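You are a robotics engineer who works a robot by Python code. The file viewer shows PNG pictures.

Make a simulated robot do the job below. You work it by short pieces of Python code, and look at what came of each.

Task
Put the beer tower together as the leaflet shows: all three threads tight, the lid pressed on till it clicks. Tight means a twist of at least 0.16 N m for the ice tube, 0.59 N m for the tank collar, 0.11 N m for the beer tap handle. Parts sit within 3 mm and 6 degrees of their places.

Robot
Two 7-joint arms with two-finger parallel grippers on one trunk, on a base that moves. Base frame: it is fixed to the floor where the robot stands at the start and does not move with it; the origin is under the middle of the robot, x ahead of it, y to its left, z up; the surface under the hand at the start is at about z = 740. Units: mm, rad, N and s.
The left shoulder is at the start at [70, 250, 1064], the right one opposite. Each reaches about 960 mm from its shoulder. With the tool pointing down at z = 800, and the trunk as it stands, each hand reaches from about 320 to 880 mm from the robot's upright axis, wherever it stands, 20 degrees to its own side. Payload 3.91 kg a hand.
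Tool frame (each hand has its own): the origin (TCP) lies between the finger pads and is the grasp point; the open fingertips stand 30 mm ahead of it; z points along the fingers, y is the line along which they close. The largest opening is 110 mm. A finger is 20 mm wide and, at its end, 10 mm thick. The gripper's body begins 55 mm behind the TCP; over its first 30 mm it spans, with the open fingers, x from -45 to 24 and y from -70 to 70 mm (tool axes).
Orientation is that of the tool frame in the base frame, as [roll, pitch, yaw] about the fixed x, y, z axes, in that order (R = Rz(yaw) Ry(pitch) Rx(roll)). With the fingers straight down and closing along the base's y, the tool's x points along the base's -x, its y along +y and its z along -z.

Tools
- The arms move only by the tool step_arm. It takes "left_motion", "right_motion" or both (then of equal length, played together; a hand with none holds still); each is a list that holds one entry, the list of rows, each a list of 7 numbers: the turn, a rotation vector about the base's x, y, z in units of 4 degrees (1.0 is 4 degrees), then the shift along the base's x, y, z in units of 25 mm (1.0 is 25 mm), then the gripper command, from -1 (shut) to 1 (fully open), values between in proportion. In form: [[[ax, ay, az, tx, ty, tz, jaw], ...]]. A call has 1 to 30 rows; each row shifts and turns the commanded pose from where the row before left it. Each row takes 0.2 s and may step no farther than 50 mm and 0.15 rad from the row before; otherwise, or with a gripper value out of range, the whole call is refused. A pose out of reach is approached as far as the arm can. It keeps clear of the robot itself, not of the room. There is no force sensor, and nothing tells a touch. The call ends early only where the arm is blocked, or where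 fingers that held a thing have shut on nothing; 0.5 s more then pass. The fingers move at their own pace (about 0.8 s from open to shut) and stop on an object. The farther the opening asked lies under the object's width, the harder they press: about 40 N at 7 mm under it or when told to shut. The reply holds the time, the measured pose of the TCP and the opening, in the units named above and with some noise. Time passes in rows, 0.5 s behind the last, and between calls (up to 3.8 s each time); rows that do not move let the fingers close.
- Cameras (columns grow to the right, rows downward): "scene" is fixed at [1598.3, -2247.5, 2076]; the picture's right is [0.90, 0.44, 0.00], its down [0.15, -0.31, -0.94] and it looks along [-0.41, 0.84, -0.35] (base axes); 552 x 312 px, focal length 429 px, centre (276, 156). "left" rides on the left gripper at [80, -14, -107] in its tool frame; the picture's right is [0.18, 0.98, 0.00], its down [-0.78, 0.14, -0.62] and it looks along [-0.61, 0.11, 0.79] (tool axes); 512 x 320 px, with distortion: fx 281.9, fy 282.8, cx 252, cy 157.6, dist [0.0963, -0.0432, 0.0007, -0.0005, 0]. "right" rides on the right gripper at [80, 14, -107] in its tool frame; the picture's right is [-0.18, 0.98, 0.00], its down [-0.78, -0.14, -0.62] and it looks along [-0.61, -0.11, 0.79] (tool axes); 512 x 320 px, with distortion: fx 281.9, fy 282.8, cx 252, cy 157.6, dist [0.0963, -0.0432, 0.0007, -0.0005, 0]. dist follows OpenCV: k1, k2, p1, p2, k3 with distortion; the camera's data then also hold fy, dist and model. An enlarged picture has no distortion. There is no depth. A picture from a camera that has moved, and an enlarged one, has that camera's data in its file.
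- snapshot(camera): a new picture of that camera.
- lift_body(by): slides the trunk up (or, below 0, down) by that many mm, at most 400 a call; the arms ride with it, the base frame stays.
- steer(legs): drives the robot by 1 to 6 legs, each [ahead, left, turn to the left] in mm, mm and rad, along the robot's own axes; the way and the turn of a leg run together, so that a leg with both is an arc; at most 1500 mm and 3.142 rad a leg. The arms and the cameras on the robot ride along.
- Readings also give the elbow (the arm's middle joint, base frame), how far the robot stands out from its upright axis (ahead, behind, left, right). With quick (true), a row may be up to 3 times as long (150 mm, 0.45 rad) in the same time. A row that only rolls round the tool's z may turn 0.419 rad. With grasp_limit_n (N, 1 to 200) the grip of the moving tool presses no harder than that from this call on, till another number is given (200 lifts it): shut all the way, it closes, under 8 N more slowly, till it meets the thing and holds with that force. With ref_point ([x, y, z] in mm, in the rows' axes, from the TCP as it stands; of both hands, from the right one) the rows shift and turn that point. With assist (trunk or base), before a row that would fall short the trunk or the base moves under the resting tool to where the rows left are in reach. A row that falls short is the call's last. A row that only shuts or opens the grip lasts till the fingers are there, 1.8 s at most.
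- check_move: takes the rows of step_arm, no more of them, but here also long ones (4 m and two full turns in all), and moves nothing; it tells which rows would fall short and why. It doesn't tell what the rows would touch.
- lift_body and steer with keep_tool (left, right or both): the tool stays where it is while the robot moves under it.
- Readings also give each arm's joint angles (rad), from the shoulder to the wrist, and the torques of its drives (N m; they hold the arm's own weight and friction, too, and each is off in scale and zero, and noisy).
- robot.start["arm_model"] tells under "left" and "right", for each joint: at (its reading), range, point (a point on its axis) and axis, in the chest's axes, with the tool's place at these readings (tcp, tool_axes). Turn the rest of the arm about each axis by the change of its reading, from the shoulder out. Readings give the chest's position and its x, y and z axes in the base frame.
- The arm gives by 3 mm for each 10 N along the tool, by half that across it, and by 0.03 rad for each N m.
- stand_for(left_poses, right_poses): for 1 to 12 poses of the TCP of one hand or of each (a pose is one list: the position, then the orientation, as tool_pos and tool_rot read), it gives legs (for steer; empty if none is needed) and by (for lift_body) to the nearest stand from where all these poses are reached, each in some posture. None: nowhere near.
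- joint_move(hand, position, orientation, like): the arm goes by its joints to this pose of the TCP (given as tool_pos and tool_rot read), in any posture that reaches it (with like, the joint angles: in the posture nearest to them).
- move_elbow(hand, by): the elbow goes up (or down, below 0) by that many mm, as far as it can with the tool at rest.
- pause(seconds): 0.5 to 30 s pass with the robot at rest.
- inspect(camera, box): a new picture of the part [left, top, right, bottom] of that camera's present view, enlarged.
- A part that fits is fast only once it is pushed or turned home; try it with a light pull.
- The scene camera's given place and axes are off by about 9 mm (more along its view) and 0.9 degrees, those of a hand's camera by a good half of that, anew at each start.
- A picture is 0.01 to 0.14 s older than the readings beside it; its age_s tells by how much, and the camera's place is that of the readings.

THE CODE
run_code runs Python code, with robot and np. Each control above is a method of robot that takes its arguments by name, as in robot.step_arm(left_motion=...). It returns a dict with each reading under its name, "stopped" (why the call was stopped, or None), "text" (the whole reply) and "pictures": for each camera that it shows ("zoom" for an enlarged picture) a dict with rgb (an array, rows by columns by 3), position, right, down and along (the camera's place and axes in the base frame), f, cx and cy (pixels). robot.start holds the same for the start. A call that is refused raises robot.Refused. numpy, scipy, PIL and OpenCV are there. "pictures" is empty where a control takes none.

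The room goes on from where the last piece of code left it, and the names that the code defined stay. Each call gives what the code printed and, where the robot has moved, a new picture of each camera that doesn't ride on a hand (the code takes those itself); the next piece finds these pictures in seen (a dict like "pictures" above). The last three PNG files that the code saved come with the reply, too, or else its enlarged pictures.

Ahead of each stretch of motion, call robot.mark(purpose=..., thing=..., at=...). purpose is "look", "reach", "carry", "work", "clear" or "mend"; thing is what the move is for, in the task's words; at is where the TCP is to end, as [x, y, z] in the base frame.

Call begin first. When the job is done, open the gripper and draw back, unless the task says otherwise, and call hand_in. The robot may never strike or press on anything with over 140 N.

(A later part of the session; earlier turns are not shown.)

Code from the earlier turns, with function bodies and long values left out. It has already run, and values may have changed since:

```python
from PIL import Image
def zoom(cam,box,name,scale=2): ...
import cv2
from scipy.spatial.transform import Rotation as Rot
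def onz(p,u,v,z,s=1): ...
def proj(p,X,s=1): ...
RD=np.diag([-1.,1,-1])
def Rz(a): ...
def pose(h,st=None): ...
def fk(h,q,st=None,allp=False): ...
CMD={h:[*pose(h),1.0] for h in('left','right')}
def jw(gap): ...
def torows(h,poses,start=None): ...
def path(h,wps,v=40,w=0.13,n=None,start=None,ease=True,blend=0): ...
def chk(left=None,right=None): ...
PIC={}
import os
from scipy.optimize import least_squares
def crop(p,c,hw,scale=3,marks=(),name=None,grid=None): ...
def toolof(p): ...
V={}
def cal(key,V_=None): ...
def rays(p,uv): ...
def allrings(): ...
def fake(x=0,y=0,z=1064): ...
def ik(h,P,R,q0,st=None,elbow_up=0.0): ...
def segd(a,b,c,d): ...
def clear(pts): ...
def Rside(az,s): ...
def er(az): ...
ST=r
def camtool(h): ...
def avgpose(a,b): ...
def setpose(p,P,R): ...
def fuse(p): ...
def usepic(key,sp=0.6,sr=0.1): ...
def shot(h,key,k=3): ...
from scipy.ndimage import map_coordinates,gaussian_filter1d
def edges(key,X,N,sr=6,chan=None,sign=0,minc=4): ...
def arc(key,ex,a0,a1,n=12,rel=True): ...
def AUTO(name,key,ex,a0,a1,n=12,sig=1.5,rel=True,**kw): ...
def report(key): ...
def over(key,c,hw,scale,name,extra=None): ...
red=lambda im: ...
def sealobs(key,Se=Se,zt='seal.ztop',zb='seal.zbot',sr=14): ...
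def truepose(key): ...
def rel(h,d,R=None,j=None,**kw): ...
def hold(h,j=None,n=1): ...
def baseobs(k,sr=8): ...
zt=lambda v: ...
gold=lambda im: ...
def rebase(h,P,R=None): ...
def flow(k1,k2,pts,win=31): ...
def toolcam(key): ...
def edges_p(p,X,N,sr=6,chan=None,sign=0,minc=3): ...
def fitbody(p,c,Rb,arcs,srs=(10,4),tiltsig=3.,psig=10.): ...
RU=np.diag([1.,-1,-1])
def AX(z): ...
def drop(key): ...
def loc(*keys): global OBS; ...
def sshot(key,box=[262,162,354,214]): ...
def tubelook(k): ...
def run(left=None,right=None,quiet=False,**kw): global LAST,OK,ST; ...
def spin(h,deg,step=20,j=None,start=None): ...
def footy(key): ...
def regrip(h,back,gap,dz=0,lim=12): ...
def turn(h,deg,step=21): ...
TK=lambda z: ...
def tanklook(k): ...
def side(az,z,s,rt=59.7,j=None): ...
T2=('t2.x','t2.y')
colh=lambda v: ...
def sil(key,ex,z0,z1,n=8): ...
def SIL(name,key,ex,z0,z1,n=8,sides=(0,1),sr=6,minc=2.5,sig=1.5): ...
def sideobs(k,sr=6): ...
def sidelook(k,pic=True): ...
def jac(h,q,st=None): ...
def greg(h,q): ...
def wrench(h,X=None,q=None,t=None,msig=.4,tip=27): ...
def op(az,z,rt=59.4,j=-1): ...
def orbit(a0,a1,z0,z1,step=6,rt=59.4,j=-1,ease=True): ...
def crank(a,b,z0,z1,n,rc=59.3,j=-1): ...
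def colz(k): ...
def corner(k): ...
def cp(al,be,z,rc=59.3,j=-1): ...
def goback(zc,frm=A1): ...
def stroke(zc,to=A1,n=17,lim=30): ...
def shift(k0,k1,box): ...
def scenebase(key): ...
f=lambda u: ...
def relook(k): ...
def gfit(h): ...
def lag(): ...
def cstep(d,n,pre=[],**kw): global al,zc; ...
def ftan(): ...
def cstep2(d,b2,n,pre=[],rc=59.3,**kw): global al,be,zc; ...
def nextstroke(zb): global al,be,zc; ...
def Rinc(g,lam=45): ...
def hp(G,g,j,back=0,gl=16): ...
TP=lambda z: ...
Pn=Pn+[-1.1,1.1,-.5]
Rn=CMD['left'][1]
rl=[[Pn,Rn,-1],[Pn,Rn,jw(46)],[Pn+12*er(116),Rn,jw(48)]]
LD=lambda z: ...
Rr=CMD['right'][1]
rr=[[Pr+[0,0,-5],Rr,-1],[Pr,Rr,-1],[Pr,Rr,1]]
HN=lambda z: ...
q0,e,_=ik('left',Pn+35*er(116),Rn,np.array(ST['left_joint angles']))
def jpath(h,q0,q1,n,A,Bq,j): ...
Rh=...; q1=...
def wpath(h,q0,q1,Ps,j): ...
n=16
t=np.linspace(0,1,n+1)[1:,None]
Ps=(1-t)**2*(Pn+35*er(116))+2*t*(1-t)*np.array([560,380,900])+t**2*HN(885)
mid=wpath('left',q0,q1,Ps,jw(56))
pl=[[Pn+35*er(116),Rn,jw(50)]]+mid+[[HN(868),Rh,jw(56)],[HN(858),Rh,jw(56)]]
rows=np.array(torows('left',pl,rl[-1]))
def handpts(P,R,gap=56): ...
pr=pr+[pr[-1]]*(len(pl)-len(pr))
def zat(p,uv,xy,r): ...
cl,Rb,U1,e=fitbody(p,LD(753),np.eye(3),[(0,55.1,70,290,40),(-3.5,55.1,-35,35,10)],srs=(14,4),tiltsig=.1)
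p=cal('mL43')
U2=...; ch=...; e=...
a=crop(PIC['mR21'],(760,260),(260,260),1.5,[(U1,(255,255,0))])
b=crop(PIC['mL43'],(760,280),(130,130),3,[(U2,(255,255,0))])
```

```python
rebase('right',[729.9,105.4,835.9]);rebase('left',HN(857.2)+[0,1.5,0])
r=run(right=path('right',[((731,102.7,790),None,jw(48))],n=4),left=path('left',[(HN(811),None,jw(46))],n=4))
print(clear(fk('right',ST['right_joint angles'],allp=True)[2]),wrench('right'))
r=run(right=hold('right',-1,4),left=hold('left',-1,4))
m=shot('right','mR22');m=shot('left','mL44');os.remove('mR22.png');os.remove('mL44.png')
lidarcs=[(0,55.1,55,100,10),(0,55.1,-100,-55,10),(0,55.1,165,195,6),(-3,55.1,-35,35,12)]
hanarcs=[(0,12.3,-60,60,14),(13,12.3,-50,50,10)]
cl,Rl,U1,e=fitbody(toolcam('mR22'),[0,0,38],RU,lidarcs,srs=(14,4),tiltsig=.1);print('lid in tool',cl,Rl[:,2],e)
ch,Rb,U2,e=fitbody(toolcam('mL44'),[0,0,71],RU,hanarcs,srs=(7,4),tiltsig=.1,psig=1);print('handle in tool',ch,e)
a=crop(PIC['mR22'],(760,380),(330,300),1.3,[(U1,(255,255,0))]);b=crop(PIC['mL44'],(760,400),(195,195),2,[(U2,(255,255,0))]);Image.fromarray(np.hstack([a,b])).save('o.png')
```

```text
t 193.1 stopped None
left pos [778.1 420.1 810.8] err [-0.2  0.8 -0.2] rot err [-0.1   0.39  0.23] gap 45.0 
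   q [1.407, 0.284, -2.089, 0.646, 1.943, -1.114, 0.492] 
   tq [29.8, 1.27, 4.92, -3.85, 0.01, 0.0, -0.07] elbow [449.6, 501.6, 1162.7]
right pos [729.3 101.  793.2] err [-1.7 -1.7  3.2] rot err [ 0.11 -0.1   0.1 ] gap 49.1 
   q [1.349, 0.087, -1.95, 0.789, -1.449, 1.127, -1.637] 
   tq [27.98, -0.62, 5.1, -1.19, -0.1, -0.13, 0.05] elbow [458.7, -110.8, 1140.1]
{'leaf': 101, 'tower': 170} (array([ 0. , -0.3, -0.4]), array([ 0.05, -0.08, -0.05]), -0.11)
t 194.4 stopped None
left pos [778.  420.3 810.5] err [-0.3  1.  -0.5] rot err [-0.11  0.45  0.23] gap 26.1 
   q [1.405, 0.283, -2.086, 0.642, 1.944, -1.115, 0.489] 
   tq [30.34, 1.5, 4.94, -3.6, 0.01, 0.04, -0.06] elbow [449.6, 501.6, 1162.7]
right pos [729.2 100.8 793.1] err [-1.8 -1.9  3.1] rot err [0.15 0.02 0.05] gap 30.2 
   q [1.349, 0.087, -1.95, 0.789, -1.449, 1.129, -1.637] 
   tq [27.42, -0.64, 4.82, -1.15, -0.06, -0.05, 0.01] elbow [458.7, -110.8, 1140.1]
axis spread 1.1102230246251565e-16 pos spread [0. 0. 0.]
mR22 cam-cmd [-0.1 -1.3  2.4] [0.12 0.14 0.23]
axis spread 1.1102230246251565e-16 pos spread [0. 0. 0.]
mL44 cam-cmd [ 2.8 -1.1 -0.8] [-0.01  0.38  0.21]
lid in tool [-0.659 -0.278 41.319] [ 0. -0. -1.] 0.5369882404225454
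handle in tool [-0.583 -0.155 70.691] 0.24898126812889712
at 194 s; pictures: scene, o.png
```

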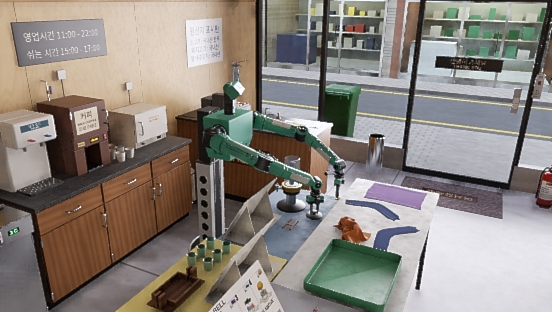

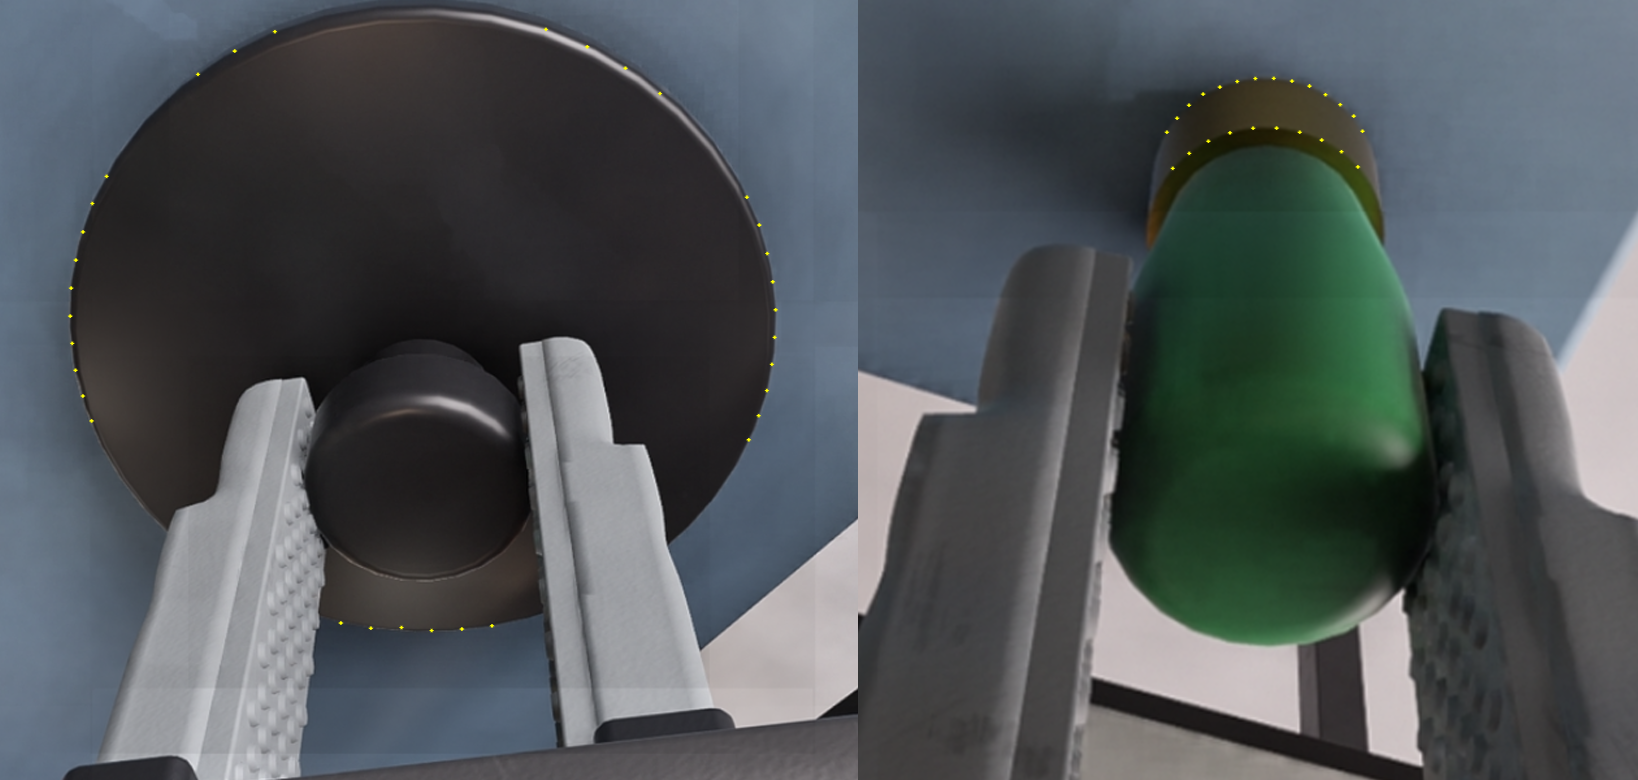

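```python
rebase('right',[730.3,101.2,791.3]);c=CMD['right'][0]
Tt=np.array([534.3,164.7,0])-Rr@[-.4,-.2,0]
pr=[[c+[0,0,5],Rr,-1]]+path('right',[(c+[-5,0,230],None,None),((660,125,1175),None,None),(Tt+[0,0,1180],None,None),(Tt+[0,0,1150.5],None,None)],v=32,blend=.9,start=[c+[0,0,5],Rr,-1])
c=CMD['left'][0]
pl=[[c+[0,0,5],Rh,-1]]+path('left',[(c+[0,0,60],None,None),((440,385,985),Rz(25)@RD,None)],n=len(pr)-1,blend=1.2,start=[c+[0,0,5],Rh,-1])
r=chk(left=pl,right=pr)
if 'every row is in reach' in r['text']:
    robot.mark(purpose="carry",thing="lid",at=(Tt+[0,0,1137]).round().tolist())
    run(left=pl,right=pr);print(wrench('right'))
    m=shot('right','mR23');cl,Rl,U1,e=fitbody(toolcam('mR23'),[-.6,-.3,41.3],RU,lidarcs,srs=(6,3),tiltsig=1);print('lid in tool',cl,Rl[:,2],e)
    s=sshot('S12',[246,140,338,192]);uv=proj(cal('S12'),AX(1100))[0];crop(s,uv,(80,60),8,[],'a.png',10)
```

```text
every row is in reach
t 199.4 stopped None
left pos [440.1 383.7 984. ] err [ 0.1 -1.3 -1. ] rot err [-0.04  0.3  -0.27] gap 26.1 
   q [1.916, 0.885, -2.162, 2.238, 1.548, -1.187, 1.723] 
   tq [17.72, -2.82, 7.96, -0.83, 0.02, 0.02, -0.05] elbow [323.0, 705.8, 1317.9]
right pos [ 533.6  164.5 1150.8] err [-0.6 -0.6  0.3] rot err [ 0.23 -0.06  0.05] gap 30.2 
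   q [1.972, 0.3, -1.778, 1.712, -1.203, 1.438, -1.007] 
   tq [23.04, 0.74, 8.46, -3.63, -0.04, -0.05, -0.01] elbow [429.0, -189.6, 1383.3]
(array([0.3, 0.3, 1.1]), array([-0.09,  0.1 ,  0.01]), 0.01)
axis spread 1.1102230246251565e-16 pos spread [0. 0. 0.]
mR23 cam-cmd [0.6 1.  0.9] [ 0.04 -0.1   0.12]
lid in tool [-0.154 -0.202 41.45 ] [ 0.013  0.003 -1.   ] 0.20102987546640239
at 199 s; pictures: scene, mR23.png, a.png
```

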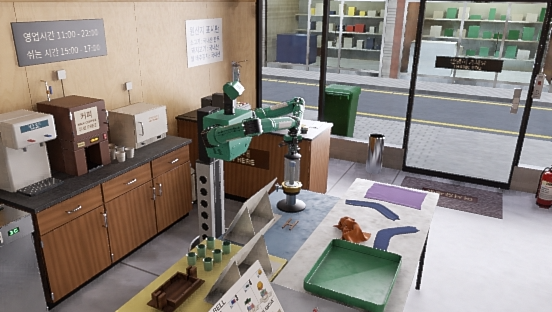

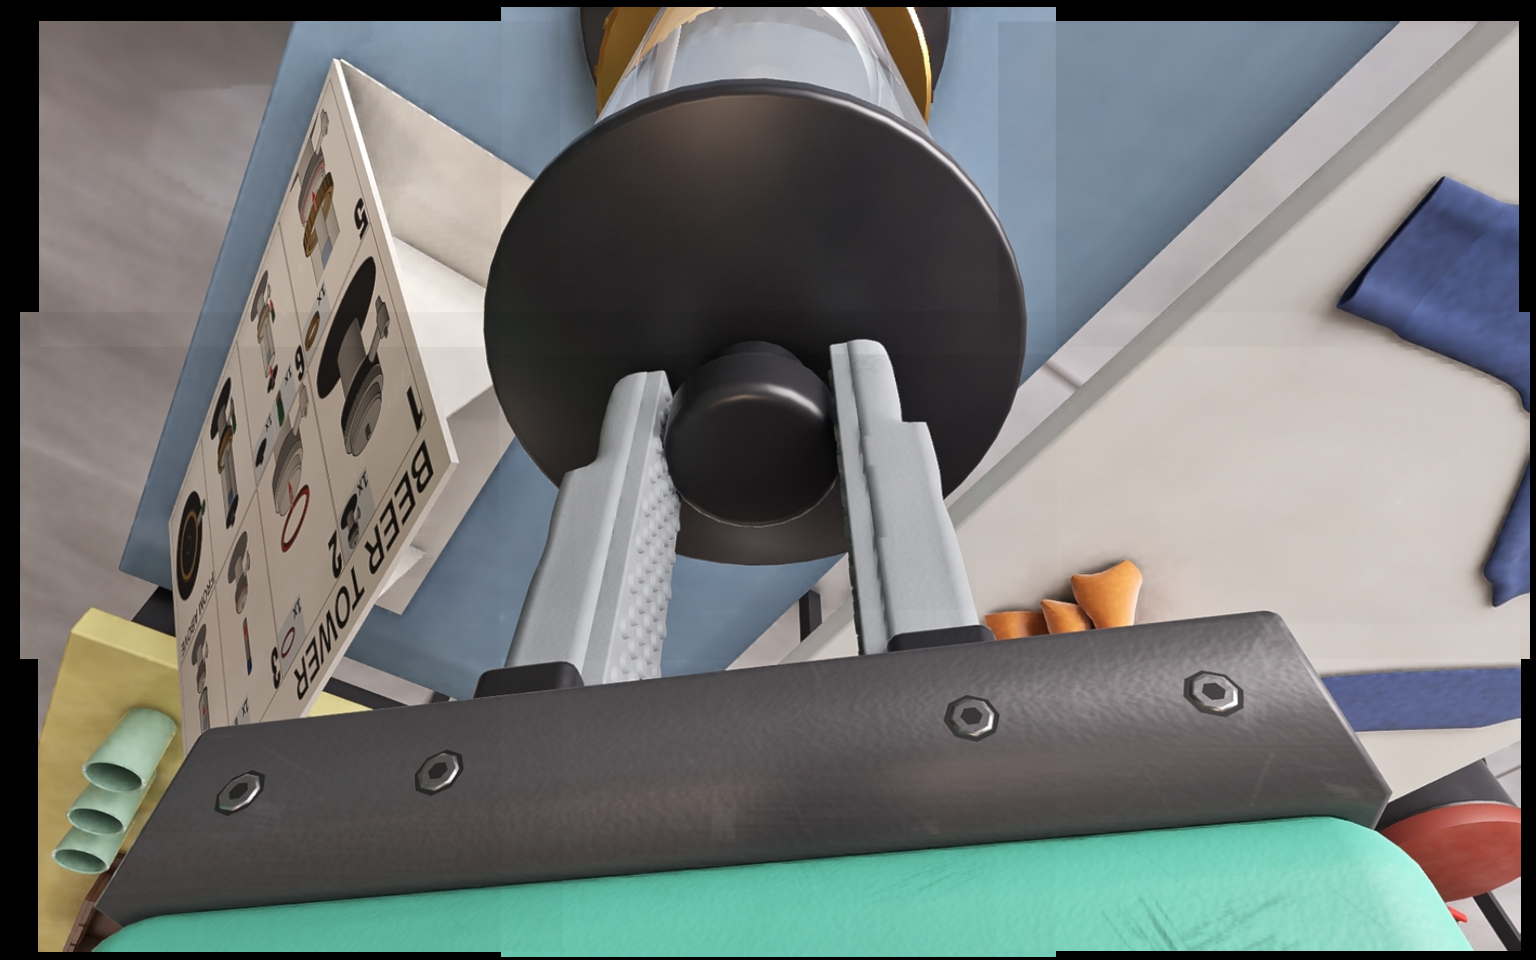

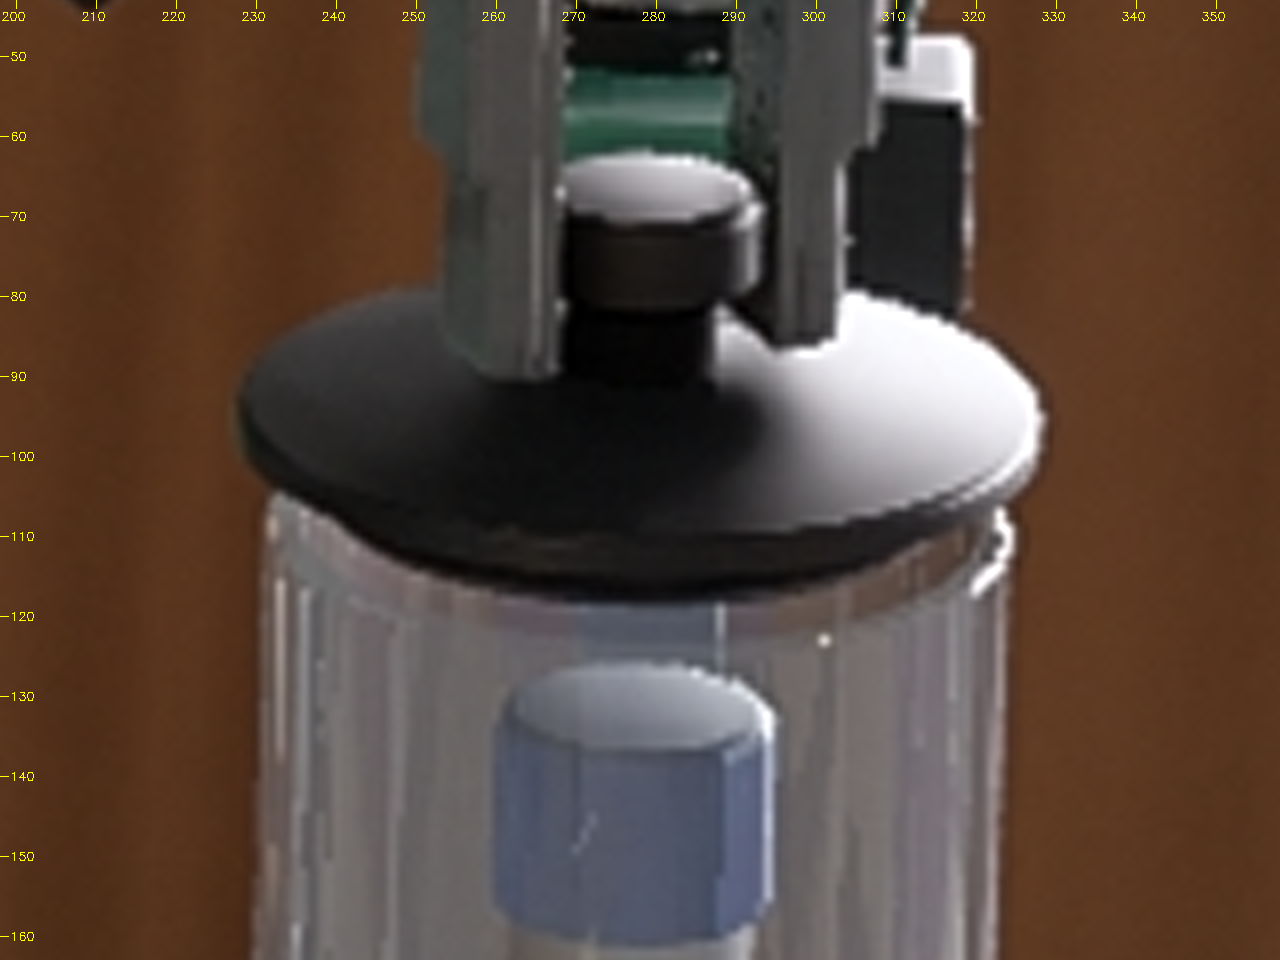

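```python
k='mR23';p=cal(k);P,R=toolof(PIC[k]);V['t2.x'],V['t2.y']=534.3,164.7
uv=np.vstack([edges(k,*s,sr=6,minc=2.5).reshape(-1,2) for s in sil(k,T2+('tank.ro',),935,1010,8)])
o,d=rays(p,uv);f=least_squares(lambda c:np.abs(d[:,0]*(c[1]-o[1])-d[:,1]*(c[0]-o[0]))/np.linalg.norm(d[:,:2],axis=1)-51.1,[534,164],loss='cauchy',f_scale=.2)
print('tank',f.x,f.fun.round(1));print('plug',P+R@(cl-12*Rl[:,2]))
c,Rb,U1,e=fitbody(p,AX(909.2),np.eye(3),[(0,42,-60,60,14),(752.7-909.2,99.3,95,120,6),(752.7-909.2,99.3,-120,-95,6)],srs=(6,3),tiltsig=.05,psig=2);print('base',c,e)
X=onz(cal('mR19'),353,48,742);print('leaflet corner',X,onz(p,336,58,742))
crop(PIC[k],(765,90),(220,90),3,[(uv,(255,255,0)),(U1,(0,255,255))],'o.png');
```

```text
tank [535.019 165.212] [-0.  -0.   0.  -0.  -0.   0.   0.  -0.   0.2 -0.  -0.1  0.  -0.   0.   0.  -0. ]
plug [ 534.326  165.049 1097.665]
base [536.564 164.145 908.154] 0.08260584987700931
leaflet corner [349.149  12.977 742.   ] [348.402  13.298 742.   ]
at 199 s; pictures: o.png
```

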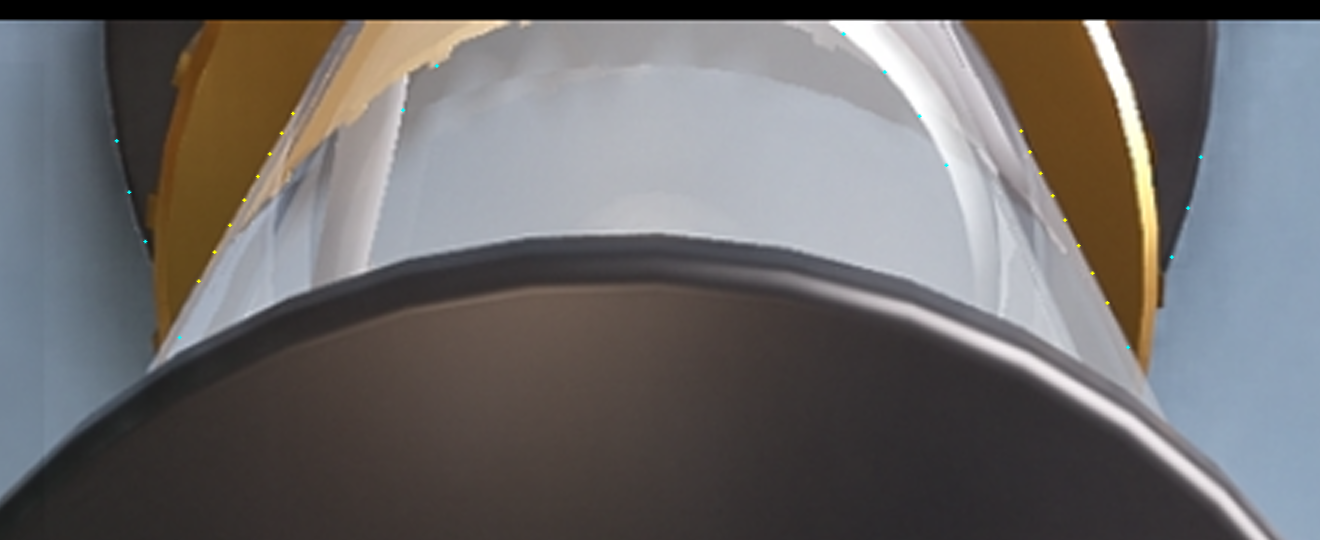

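```python
def lidlook(k):
    m=shot('right',k);os.remove(k+'.png');global cl
    cl,Rl,U1,e=fitbody(toolcam(k),cl,RU,lidarcs,srs=(16,6,3),tiltsig=1.5);P,R=toolof(m);print('lid in tool',cl,Rl[:,2],round(e,2),'world',P+R@cl,'force',wrench('right')[0])
    s=sshot('S'+k,[246,140,338,192]);uv=proj(cal('S12'),AX(1100))[0];crop(s,uv,(80,60),6,[],'a.png',10)
r=run(right=rel('right',(.5,0,-14.5),n=5,ease=False));lidlook('mR24')
```

```text
t 200.7 stopped None
right pos [ 534.7  164.6 1140.5] err [ 0.  -0.5  4.5] rot err [0.15 0.02 0.05] gap 30.2 
   q [1.955, 0.298, -1.789, 1.712, -1.22, 1.424, -1.007] 
   tq [19.86, 0.2, 6.41, -3.07, -0.32, -0.03, -0.07] elbow [432.5, -190.9, 1378.9]
axis spread 1.1102230246251565e-16 pos spread [0. 0. 0.]
mR24 cam-cmd [0.8 0.5 4.6] [0.11 0.   0.23]
lid in tool [-0.183 -0.207 41.467] [ 0.014  0.003 -1.   ] 0.17 world [ 535.042  164.923 1099.071] force [ 1.5  0.4 -5.5]
at 201 s; pictures: scene, a.png
```

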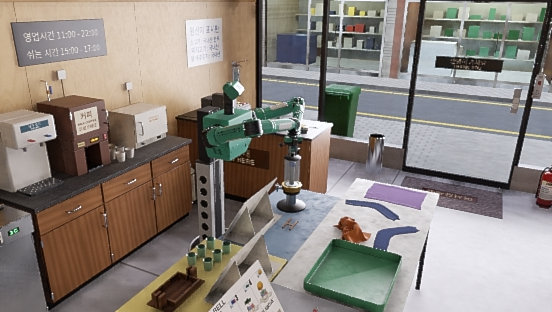

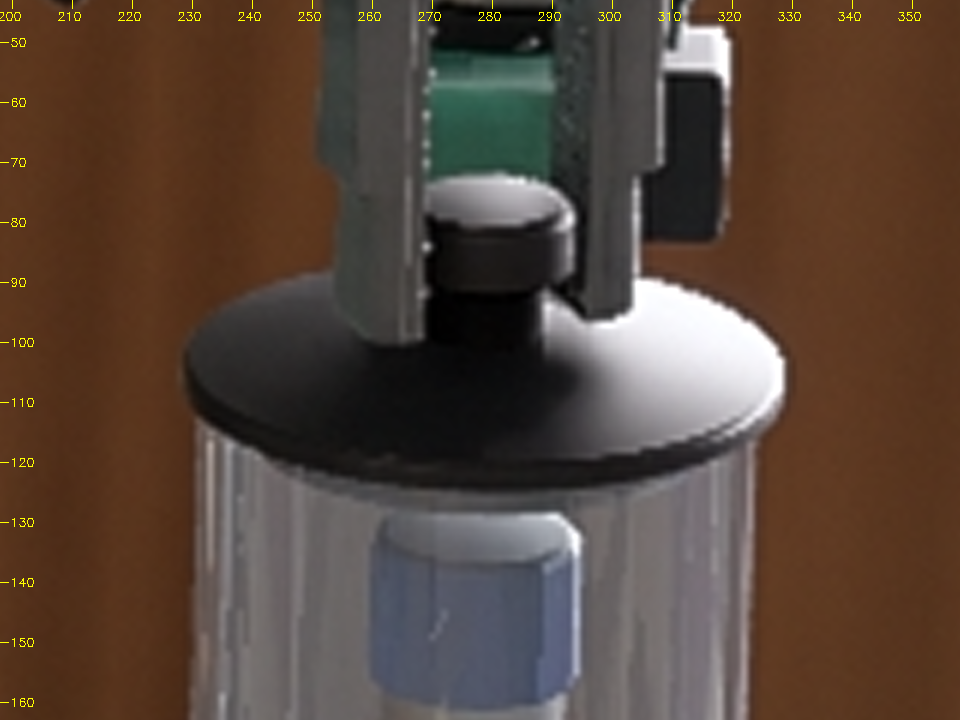

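```python
print(CMD)
print(pose('right'),pose('left'))
print(wrench('right'),wrench('left'))
```

```text
{'left': [array([440., 385., 985.]), array([[-0.906, -0.423,  0.   ],
       [-0.423,  0.906,  0.   ],
       [ 0.   ,  0.   , -1.   ]]), np.float64(-1.0)], 'right': [array([ 534.659,  165.124, 1136.   ]), array([[-0.707,  0.707,  0.   ],
       [ 0.707,  0.707,  0.   ],
       [ 0.   ,  0.   , -1.   ]]), np.float64(-1.0)]}
(array([ 534.7,  164.6, 1140.5]), array([[-0.708,  0.707, -0.   ],
       [ 0.707,  0.708,  0.003],
       [ 0.002,  0.002, -1.   ]])) (array([439.8, 384.1, 984.2]), array([[-0.908, -0.418, -0.003],
       [-0.418,  0.908, -0.001],
       [ 0.003,  0.   , -1.   ]]))
(array([ 1.5,  0.4, -5.5]), array([-0.19,  0.1 ,  0.07]), 0.07) (array([ 1.3, -0.9, -0.9]), array([ 0.15,  0.14, -0.04]), -0.23)
at 201 s; pictures: none, as the robot has not moved
```

```python
robot.mark(purpose='work',thing='lid',at=[534.7,164.6,1137])
run(right=rel('right',[0,0,-7],n=4))
print(wrench('right'))
lidlook('mR25')
```

```text
t 201.6 stopped None
right pos [ 533.5  165.3 1139.5] err [-1.2  0.2 10.5] rot err [0.15 0.02 0.05] gap 30.2 
   q [1.951, 0.297, -1.789, 1.71, -1.222, 1.424, -1.007] 
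   tq [14.55, -1.04, 2.3, -1.92, -0.31, -0.15, -0.05] elbow [431.8, -189.6, 1375.1]
(array([  2.1,   1.1, -17. ]), array([-0.2 ,  0.2 ,  0.05]), 0.04)
axis spread 1.1102230246251565e-16 pos spread [0. 0. 0.]
mR25 cam-cmd [-0.8 -0.1 10.8] [-0.02  0.06  0.12]
lid in tool [-0.153 -0.216 41.453] [ 0.013  0.004 -1.   ] 0.17 world [ 533.632  164.937 1098.183] force [  2.1   1.1 -17. ]
at 202 s; pictures: scene, a.png
```

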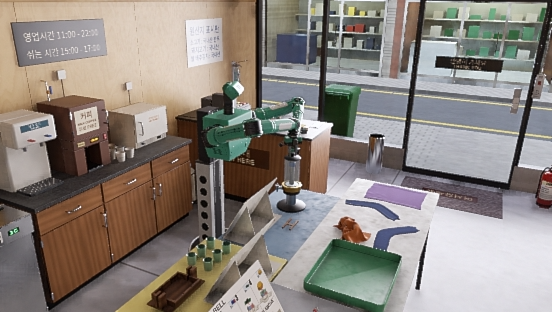

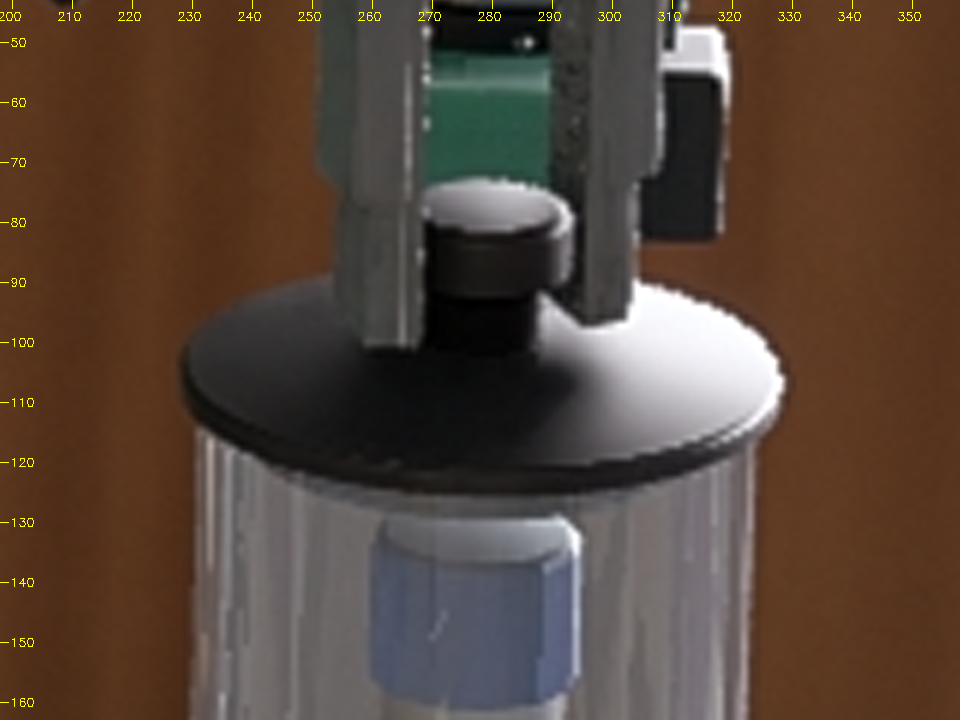

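```python
run(right=rel('right',[0.5,0,-8],n=4))
print(wrench('right'))
lidlook('mR26')
```

```text
t 202.6 stopped None
right pos [ 533.5  165.3 1139.5] err [-1.7  0.2 18.5] rot err [0.15 0.02 0.05] gap 30.2 
   q [1.948, 0.295, -1.789, 1.703, -1.223, 1.426, -1.011] 
   tq [7.22, -2.9, -3.75, -0.86, -1.06, -1.03, -0.03] elbow [434.3, -191.4, 1374.0]
(array([  5.8,   4. , -34.8]), array([-0.15,  0.05,  0.03]), 0.02)
axis spread 1.1102230246251565e-16 pos spread [0. 0. 0.]
mR26 cam-cmd [-1.2 -0.1 18.8] [-0.03  0.03  0.12]
lid in tool [-0.136 -0.248 41.462] [ 0.013  0.004 -1.   ] 0.19 world [ 533.627  164.908 1098.191] force [  5.8   4.  -34.8]
at 203 s; pictures: scene, a.png
```

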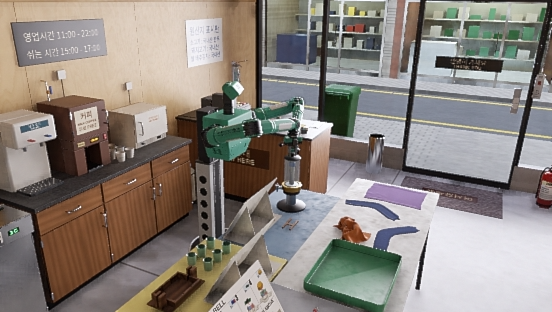

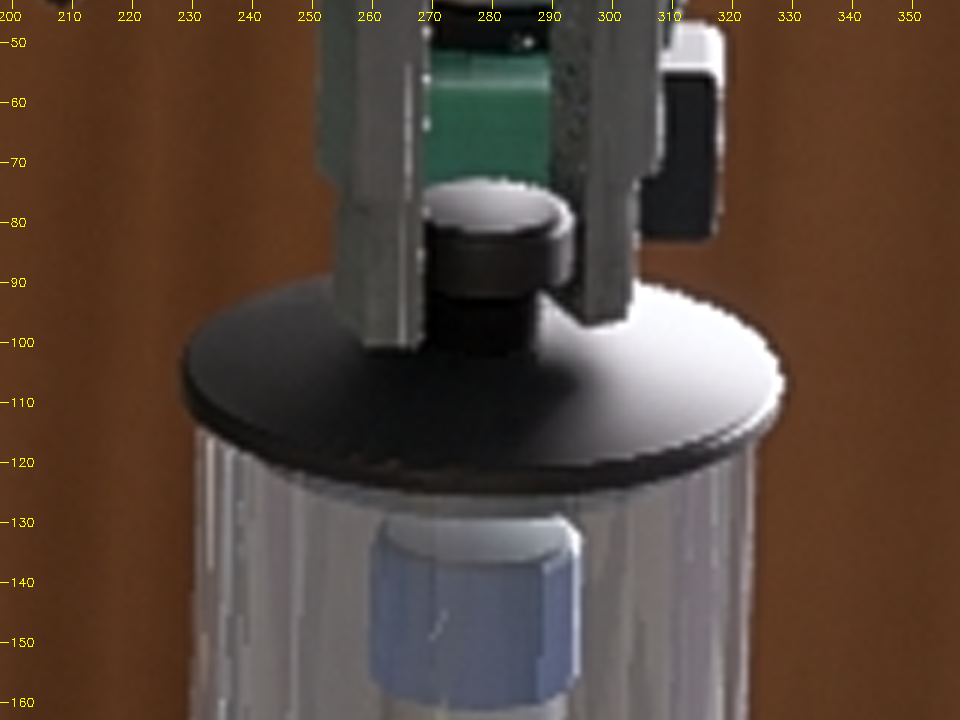

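```python
print([k for k in PIC if k.startswith('S')][-10:])
ks=[k for k in PIC if k.startswith('SmR')][-6:]
for a,b in zip(ks,ks[1:]):
    print(a,b,'lid',shift(a,b,(222,95,335,127)).round(2),'cap',shift(a,b,(255,130,300,165)).round(2),'finger',shift(a,b,(248,50,325,80)).round(2))
p=cal(ks[-1]);print('px per mm',proj(p,AX(1100))[0]-proj(p,AX(1099))[0])
print({k:round(v,2) for k,v in V.items() if k.startswith(('lid','tank','tk'))})
print(lidarcs)
print([k for k in PIC if k.startswith('mR')][-8:])
```

```text
['S6', 'S7', 'S8', 'S9', 'S10', 'S11', 'S12', 'SmR24', 'SmR25', 'SmR26']
SmR24 SmR25 lid [-0.36  0.88] cap [0.04 0.08] finger [-0.33  0.37]
SmR25 SmR26 lid [0.01 0.01] cap [-0.01  0.02] finger [-0.19 -0.03]
px per mm [ 0.026 -0.857]
{'lid.x': np.float64(730.87), 'lid.y': np.float64(102.45), 'lid.zknob': np.float64(784.1), 'tank.x': np.float64(458.21), 'tank.y': np.float64(362.62), 'tank.ro': np.float64(51.09), 'tank.ri': np.float64(46.83), 'tank.ztop': np.float64(939.25), 'tank.rf': np.float64(55.53), 'lid.r': np.float64(55.17), 'lid.zr': np.float64(752.93), 'lid.rk': np.float64(15.69), 'tank.rib': np.float64(46.26)}
[(0, 55.1, 55, 100, 10), (0, 55.1, -100, -55, 10), (0, 55.1, 165, 195, 6), (-3, 55.1, -35, 35, 12)]
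['mR19', 'mR20', 'mR21', 'mR22', 'mR23', 'mR24', 'mR25', 'mR26']
at 203 s; pictures: none, as the robot has not moved
```

```python
run(right=rel('right',[-1.0,-0.3,-6.5],n=3))
print(wrench('right'))
lidlook('mR27')
a,b='SmR26','SmR27'
print('lid',shift(a,b,(222,95,335,127)).round(2),'cap',shift(a,b,(255,130,300,165)).round(2),'finger',shift(a,b,(248,50,325,80)).round(2))
```

```text
t 203.6 stopped None
right pos [ 533.2  165.1 1139.2] err [-1.   0.3 24.7] rot err [ 0.63 -0.63  0.05] gap 30.2 
   q [1.955, 0.3, -1.798, 1.714, -1.229, 1.405, -1.009] 
   tq [2.0, -3.55, -8.51, 2.41, -0.15, -0.31, -0.05] elbow [430.0, -193.7, 1377.6]
(array([  1.4,   0.8, -45.7]), array([0.12, 0.02, 0.05]), 0.05)
axis spread 1.1102230246251565e-16 pos spread [0. 0. 0.]
mR27 cam-cmd [-0.2  0.1 23.8] [ 0.64 -0.67  0.04]
lid in tool [-0.123 -0.569 41.171] [ 0.012  0.017 -1.   ] 0.2 world [ 533.737  165.001 1097.583] force [  1.4   0.8 -45.7]
lid [-0.01  0.01] cap [0.01 0.01] finger [-0.21 -0.12]
at 204 s; pictures: scene, a.png
```

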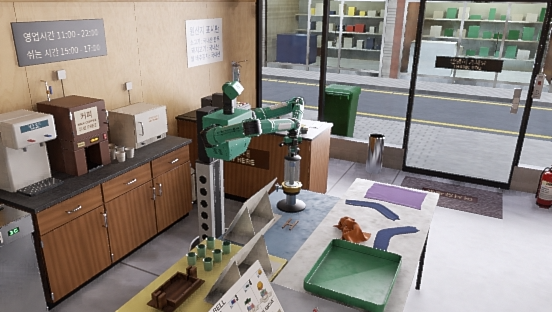

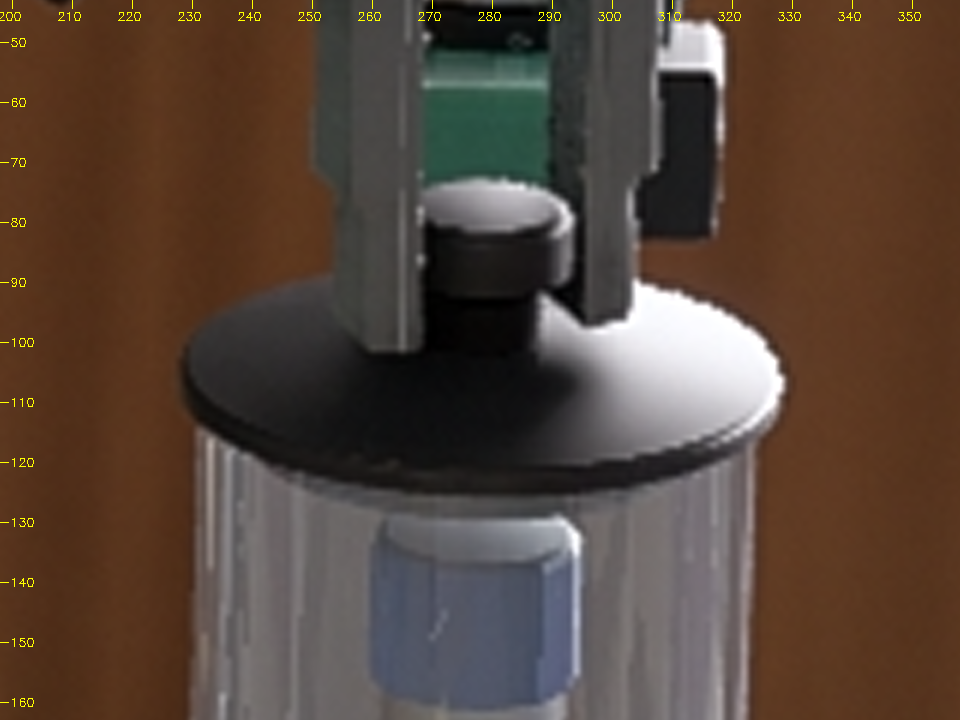

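```python
robot.mark(purpose='work',thing='lid',at=[533.8,165.0,1140])
run(right=path('right',[([533.9,165.0,1143.0],None,None)],n=5))
print(wrench('right'))
lidlook('mR28')
a,b='SmR27','SmR28'
print('lid',shift(a,b,(222,95,335,127)).round(2),'cap',shift(a,b,(255,130,300,165)).round(2),'finger',shift(a,b,(248,50,325,80)).round(2))
```

```text
t 205.6 stopped None
right pos [ 533.7  164.9 1143.5] err [-0.2 -0.1  0.5] rot err [ 0.19  0.06 -0.01] gap 30.2 
   q [1.963, 0.302, -1.787, 1.717, -1.213, 1.426, -1.005] 
   tq [22.35, 1.19, 8.05, -3.12, -0.14, 0.08, -0.02] elbow [432.0, -190.6, 1380.3]
(array([ 0. , -0.9, -0.2]), array([ 0.02, -0.03,  0.02]), 0.02)
axis spread 1.1102230246251565e-16 pos spread [0. 0. 0.]
mR28 cam-cmd [1.3 0.1 2.4] [ 0.1  -0.06  0.12]
lid in tool [-0.158 -0.569 41.213] [ 0.013  0.018 -1.   ] 0.12 world [ 534.165  164.592 1103.252] force [ 0.  -0.9 -0.2]
lid [-0.5  -4.21] cap [-0.04  0.17] finger [ 0.52 -2.89]
at 206 s; pictures: scene, a.png
```

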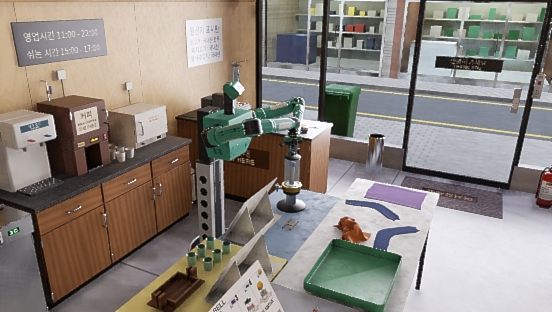

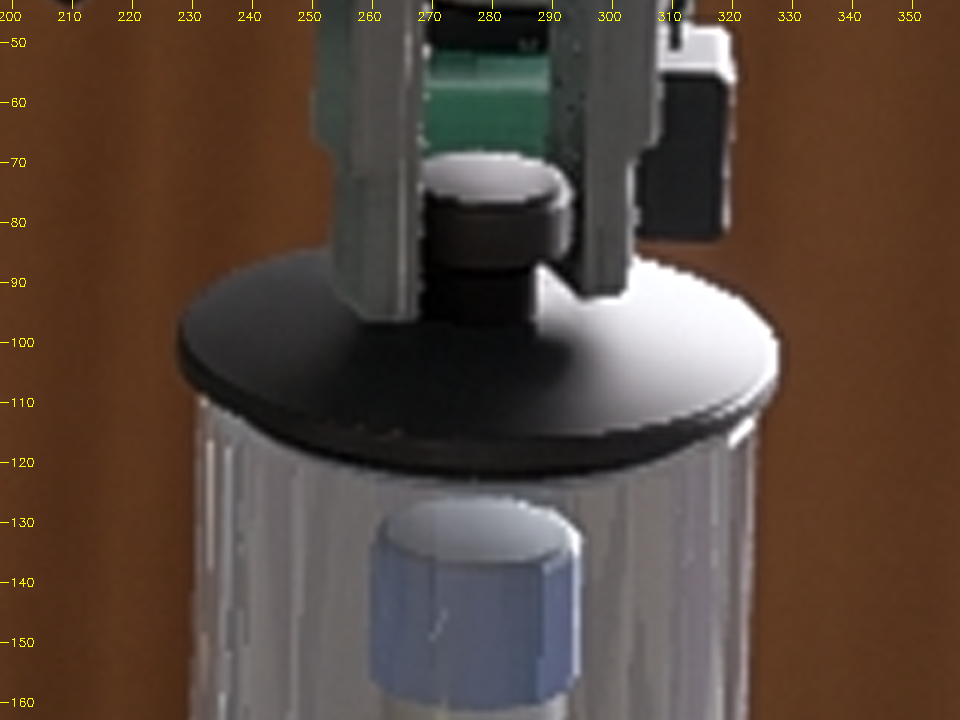

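```python
for k in ['mR20','mR21','mR22','mR23','mR24','mR25','mR26','mR27','mR28']:
    p=PIC[k];print(k,(p['raw'][0]-p['cmd'][0]).round(1),p['cmd'][0].round(1))
def lidz(k):
    sshot(k,[246,140,338,192])
    def sh(box):
        a=cv2.GaussianBlur(cv2.cvtColor(PIC['SmR26']['rgb'],cv2.COLOR_RGB2GRAY).astype(np.float32),(0,0),.8);b=cv2.GaussianBlur(cv2.cvtColor(PIC[k]['rgb'],cv2.COLOR_RGB2GRAY).astype(np.float32),(0,0),.8)
        yy,xx=np.mgrid[box[1]:box[3],box[0]:box[2]];A=a[yy,xx].ravel()
        fs=[least_squares(lambda x:map_coordinates(b,[yy.ravel()+x[1],xx.ravel()+x[0]],order=3,output=float)*x[2]+x[3]-A,[.3,y0,1,0],diff_step=1e-3,loss='soft_l1',f_scale=15) for y0 in (.3,-2,-4,2)]
        x=min(fs,key=lambda f:f.cost).x;return np.array([x[0]/.9,-x[1]/.857]).round(2)
    print(k,'cmdz',CMD['right'][0][2].round(1),'pos',pose('right')[0],'F',wrench('right')[0],'| left end',sh((222,88,250,108)),'right end',sh((308,88,335,112)),'knob',sh((270,68,290,96)),'tank',sh((222,130,245,170))[0],sh((312,130,332,170))[0])
lidz('Sl0')
robot.mark(purpose='mend',thing='lid',at=[534.2,164.8,1142])
Rr2=Rot.from_rotvec([.5,-.6,0],degrees=True).as_matrix()@Rr
print('lid offset',Rr2@cl, Rr@np.array([-.15,-.23,41.45]))
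run(right=path('right',[([534.0,164.8,1160],Rr2,None)],n=3))
lidlook('mR29')
```

```text
mR20 [-0.   1.8  4.8] [ 533.4  164.7 1078. ]
mR21 [-1.3  3.3 -1.3] [730.9 102.5 838. ]
mR22 [-0.1 -1.3  2.4] [731.  102.7 790. ]
mR23 [0.6 1.  0.9] [ 534.2  165.1 1150.5]
mR24 [0.8 0.5 4.6] [ 534.7  165.1 1136. ]
mR25 [-0.8 -0.1 10.8] [ 534.7  165.1 1129. ]
mR26 [-1.2 -0.1 18.8] [ 535.2  165.1 1121. ]
mR27 [-0.2  0.1 23.8] [ 534.2  164.8 1114.5]
mR28 [1.3 0.1 2.4] [ 533.9  165.  1143. ]
Sl0 cmdz 1143.0 pos [ 533.7  164.9 1143.5] F [ 0.  -0.9 -0.2] | left end [-0.72  5.09] right end [-0.66  4.64] knob [-0.84  5.52] tank 0.0 -0.0
lid offset [  0.141  -0.155 -41.217] [ -0.057  -0.269 -41.45 ]
t 206.6 stopped None
right pos [ 533.8  162.8 1160.6] err [-0.2 -2.   0.6] rot err [-0.11  0.05  0.16] gap 30.2 
   q [1.983, 0.309, -1.77, 1.714, -1.203, 1.443, -1.011] 
   tq [22.49, 0.4, 8.45, -3.18, -0.07, -0.01, 0.04] elbow [427.0, -195.6, 1386.4]
axis spread 1.1102230246251565e-16 pos spread [0. 0. 0.]
mR29 cam-cmd [ 1.8 -1.1  0.8] [-0.12 -0.02  0.04]
lid in tool [-0.153 -0.577 41.199] [ 0.013  0.017 -1.   ] 0.11 world [ 534.908  162.997 1119.484] force [-0.6  0.4  0.3]
at 207 s; pictures: scene, a.png
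```

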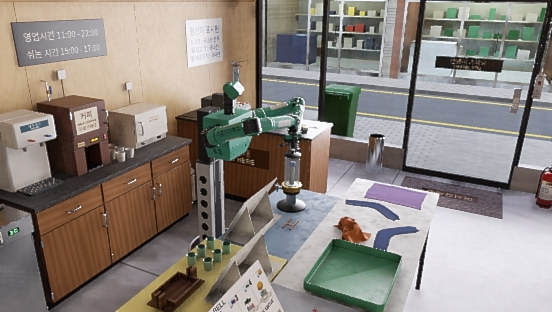

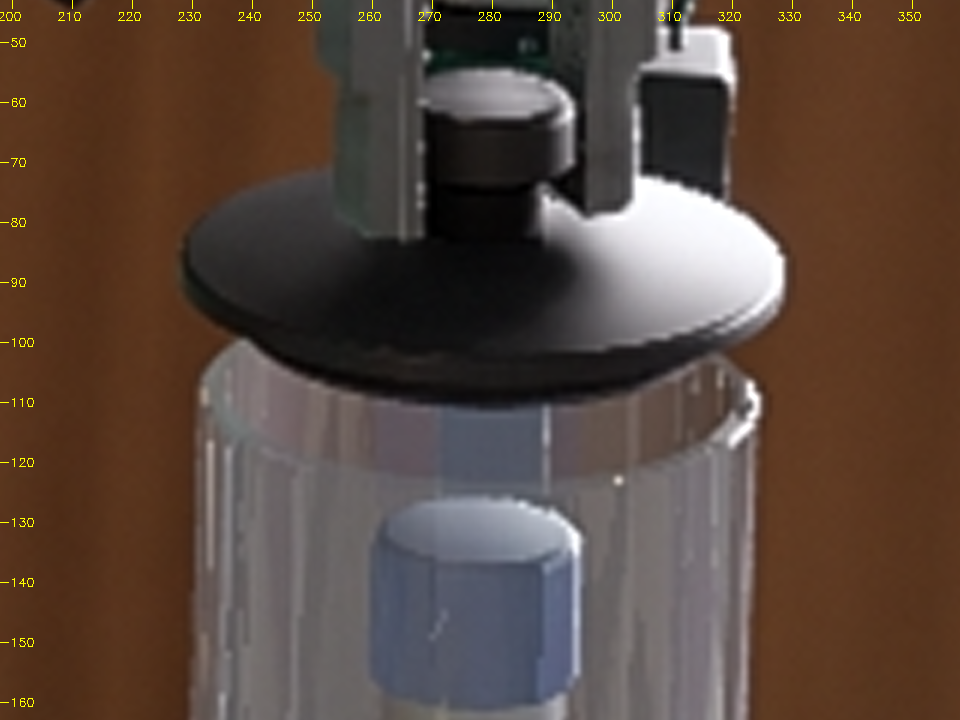

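```python
ims=[]
for i in range(5):
    ims.append(sshot('Sl1',[261,150,323,185])['rgb'].astype(float))
PIC['Sl1']['rgb']=np.mean(ims,0).astype(np.uint8)
p=cal('Sl1');print(p['rgb'].shape,p['f'],cal('SmR29')['f'])
def circ(c,r,n=36): return [np.array(c)+r*np.array([np.cos(t),np.sin(t),0]) for t in np.linspace(0,2*np.pi,n,endpoint=False)]
def overlay(k,cs,c,hw,s,name,gain=1):
    p=cal(k);x0,y0=int(c[0]-hw[0]),int(c[1]-hw[1]);im=p['rgb'][y0:y0+2*hw[1],x0:x0+2*hw[0]]
    im=cv2.resize((255*(im/255.)**gain).astype(np.uint8),None,fx=s,fy=s,interpolation=cv2.INTER_CUBIC)
    for pts,col in cs:
        for X in pts:
            u=proj(p,X)[0];cv2.circle(im,(int((u[0]-x0+.5)*s),int((u[1]-y0+.5)*s)),1,col,-1)
    Image.fromarray(im).save(name)
from PIL import Image
uv=proj(cal('SmR29'),AX(1096))[0];print(uv)
overlay('SmR29',[(circ(AX(1094),51),(255,255,0)),(circ(AX(1094),46.8),(0,255,0))],uv,(60,40),8,'a.png')
overlay('SmR26',[(circ(AX(1094),55.1),(255,255,0))],uv,(60,40),8,'b.png',.6)
overlay('Sl1',[],proj(cal('Sl1'),AX(1096))[0],(90,60),6,'c.png',.8)
```

```text
(312, 552, 3) 3815.487908281706 2571.254901713112
[278.125 106.93 ]
at 207 s; pictures: a.png, b.png, c.png
```

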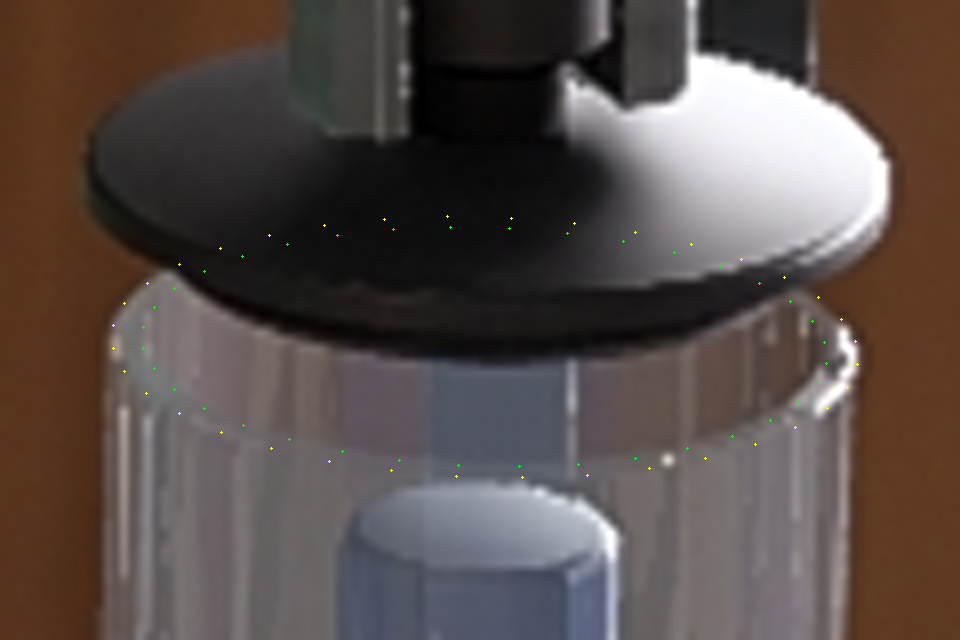

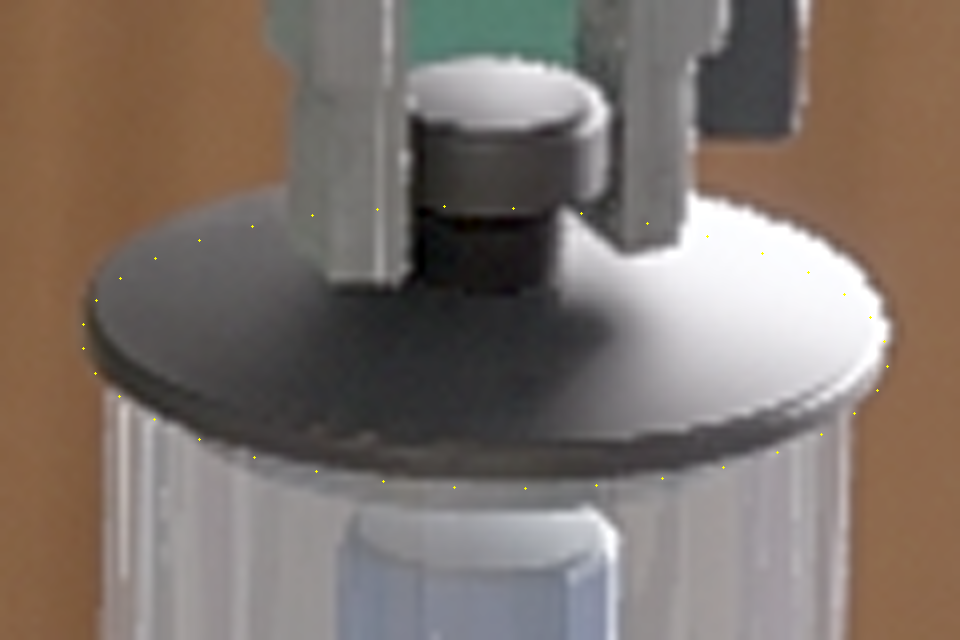

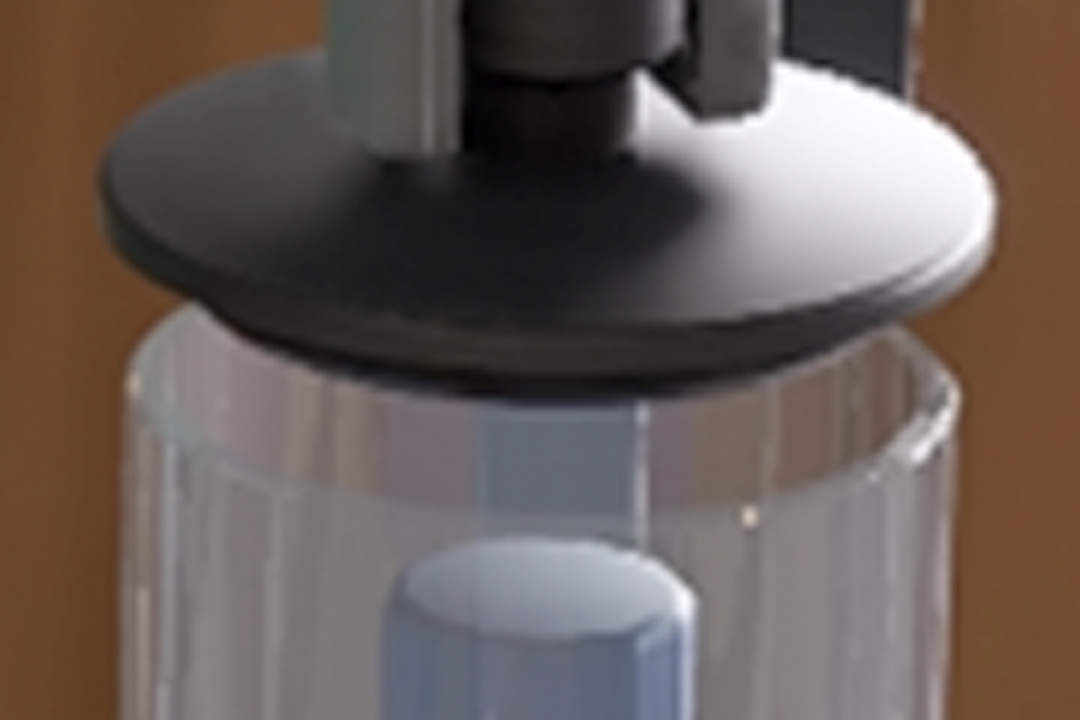

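```python
print(Rot.from_matrix(pose('right')[1]@Rr.T).as_rotvec(degrees=True))
robot.mark(purpose='mend',thing='lid',at=[534.0,165.0,1140.5])
run(right=path('right',[([533.9,165.3,1147],None,None)],n=2)+[[np.array([533.9,165.2,z]),Rr2,-1] for z in (1143,1140,1138.5)])
lidz('Sl2')
```

```text
[ 0.389 -0.55   0.161]
t 207.8 stopped None
right pos [ 534.4  163.8 1139.5] err [ 0.5 -1.4  1. ] rot err [0.21 0.13 0.05] gap 30.2 
   q [1.953, 0.305, -1.785, 1.724, -1.232, 1.414, -0.998] 
   tq [20.44, 0.84, 7.04, -3.61, -0.45, -0.05, -0.03] elbow [430.3, -196.7, 1375.7]
Sl2 cmdz 1138.5 pos [ 534.4  163.8 1139.5] F [ 2.3 -0.  -3.8] | left end [-0.15 -0.28] right end [0.36 0.76] knob [0.34 1.07] tank 0.01 -0.01
at 208 s; pictures: scene, 1084_zoom.png
```

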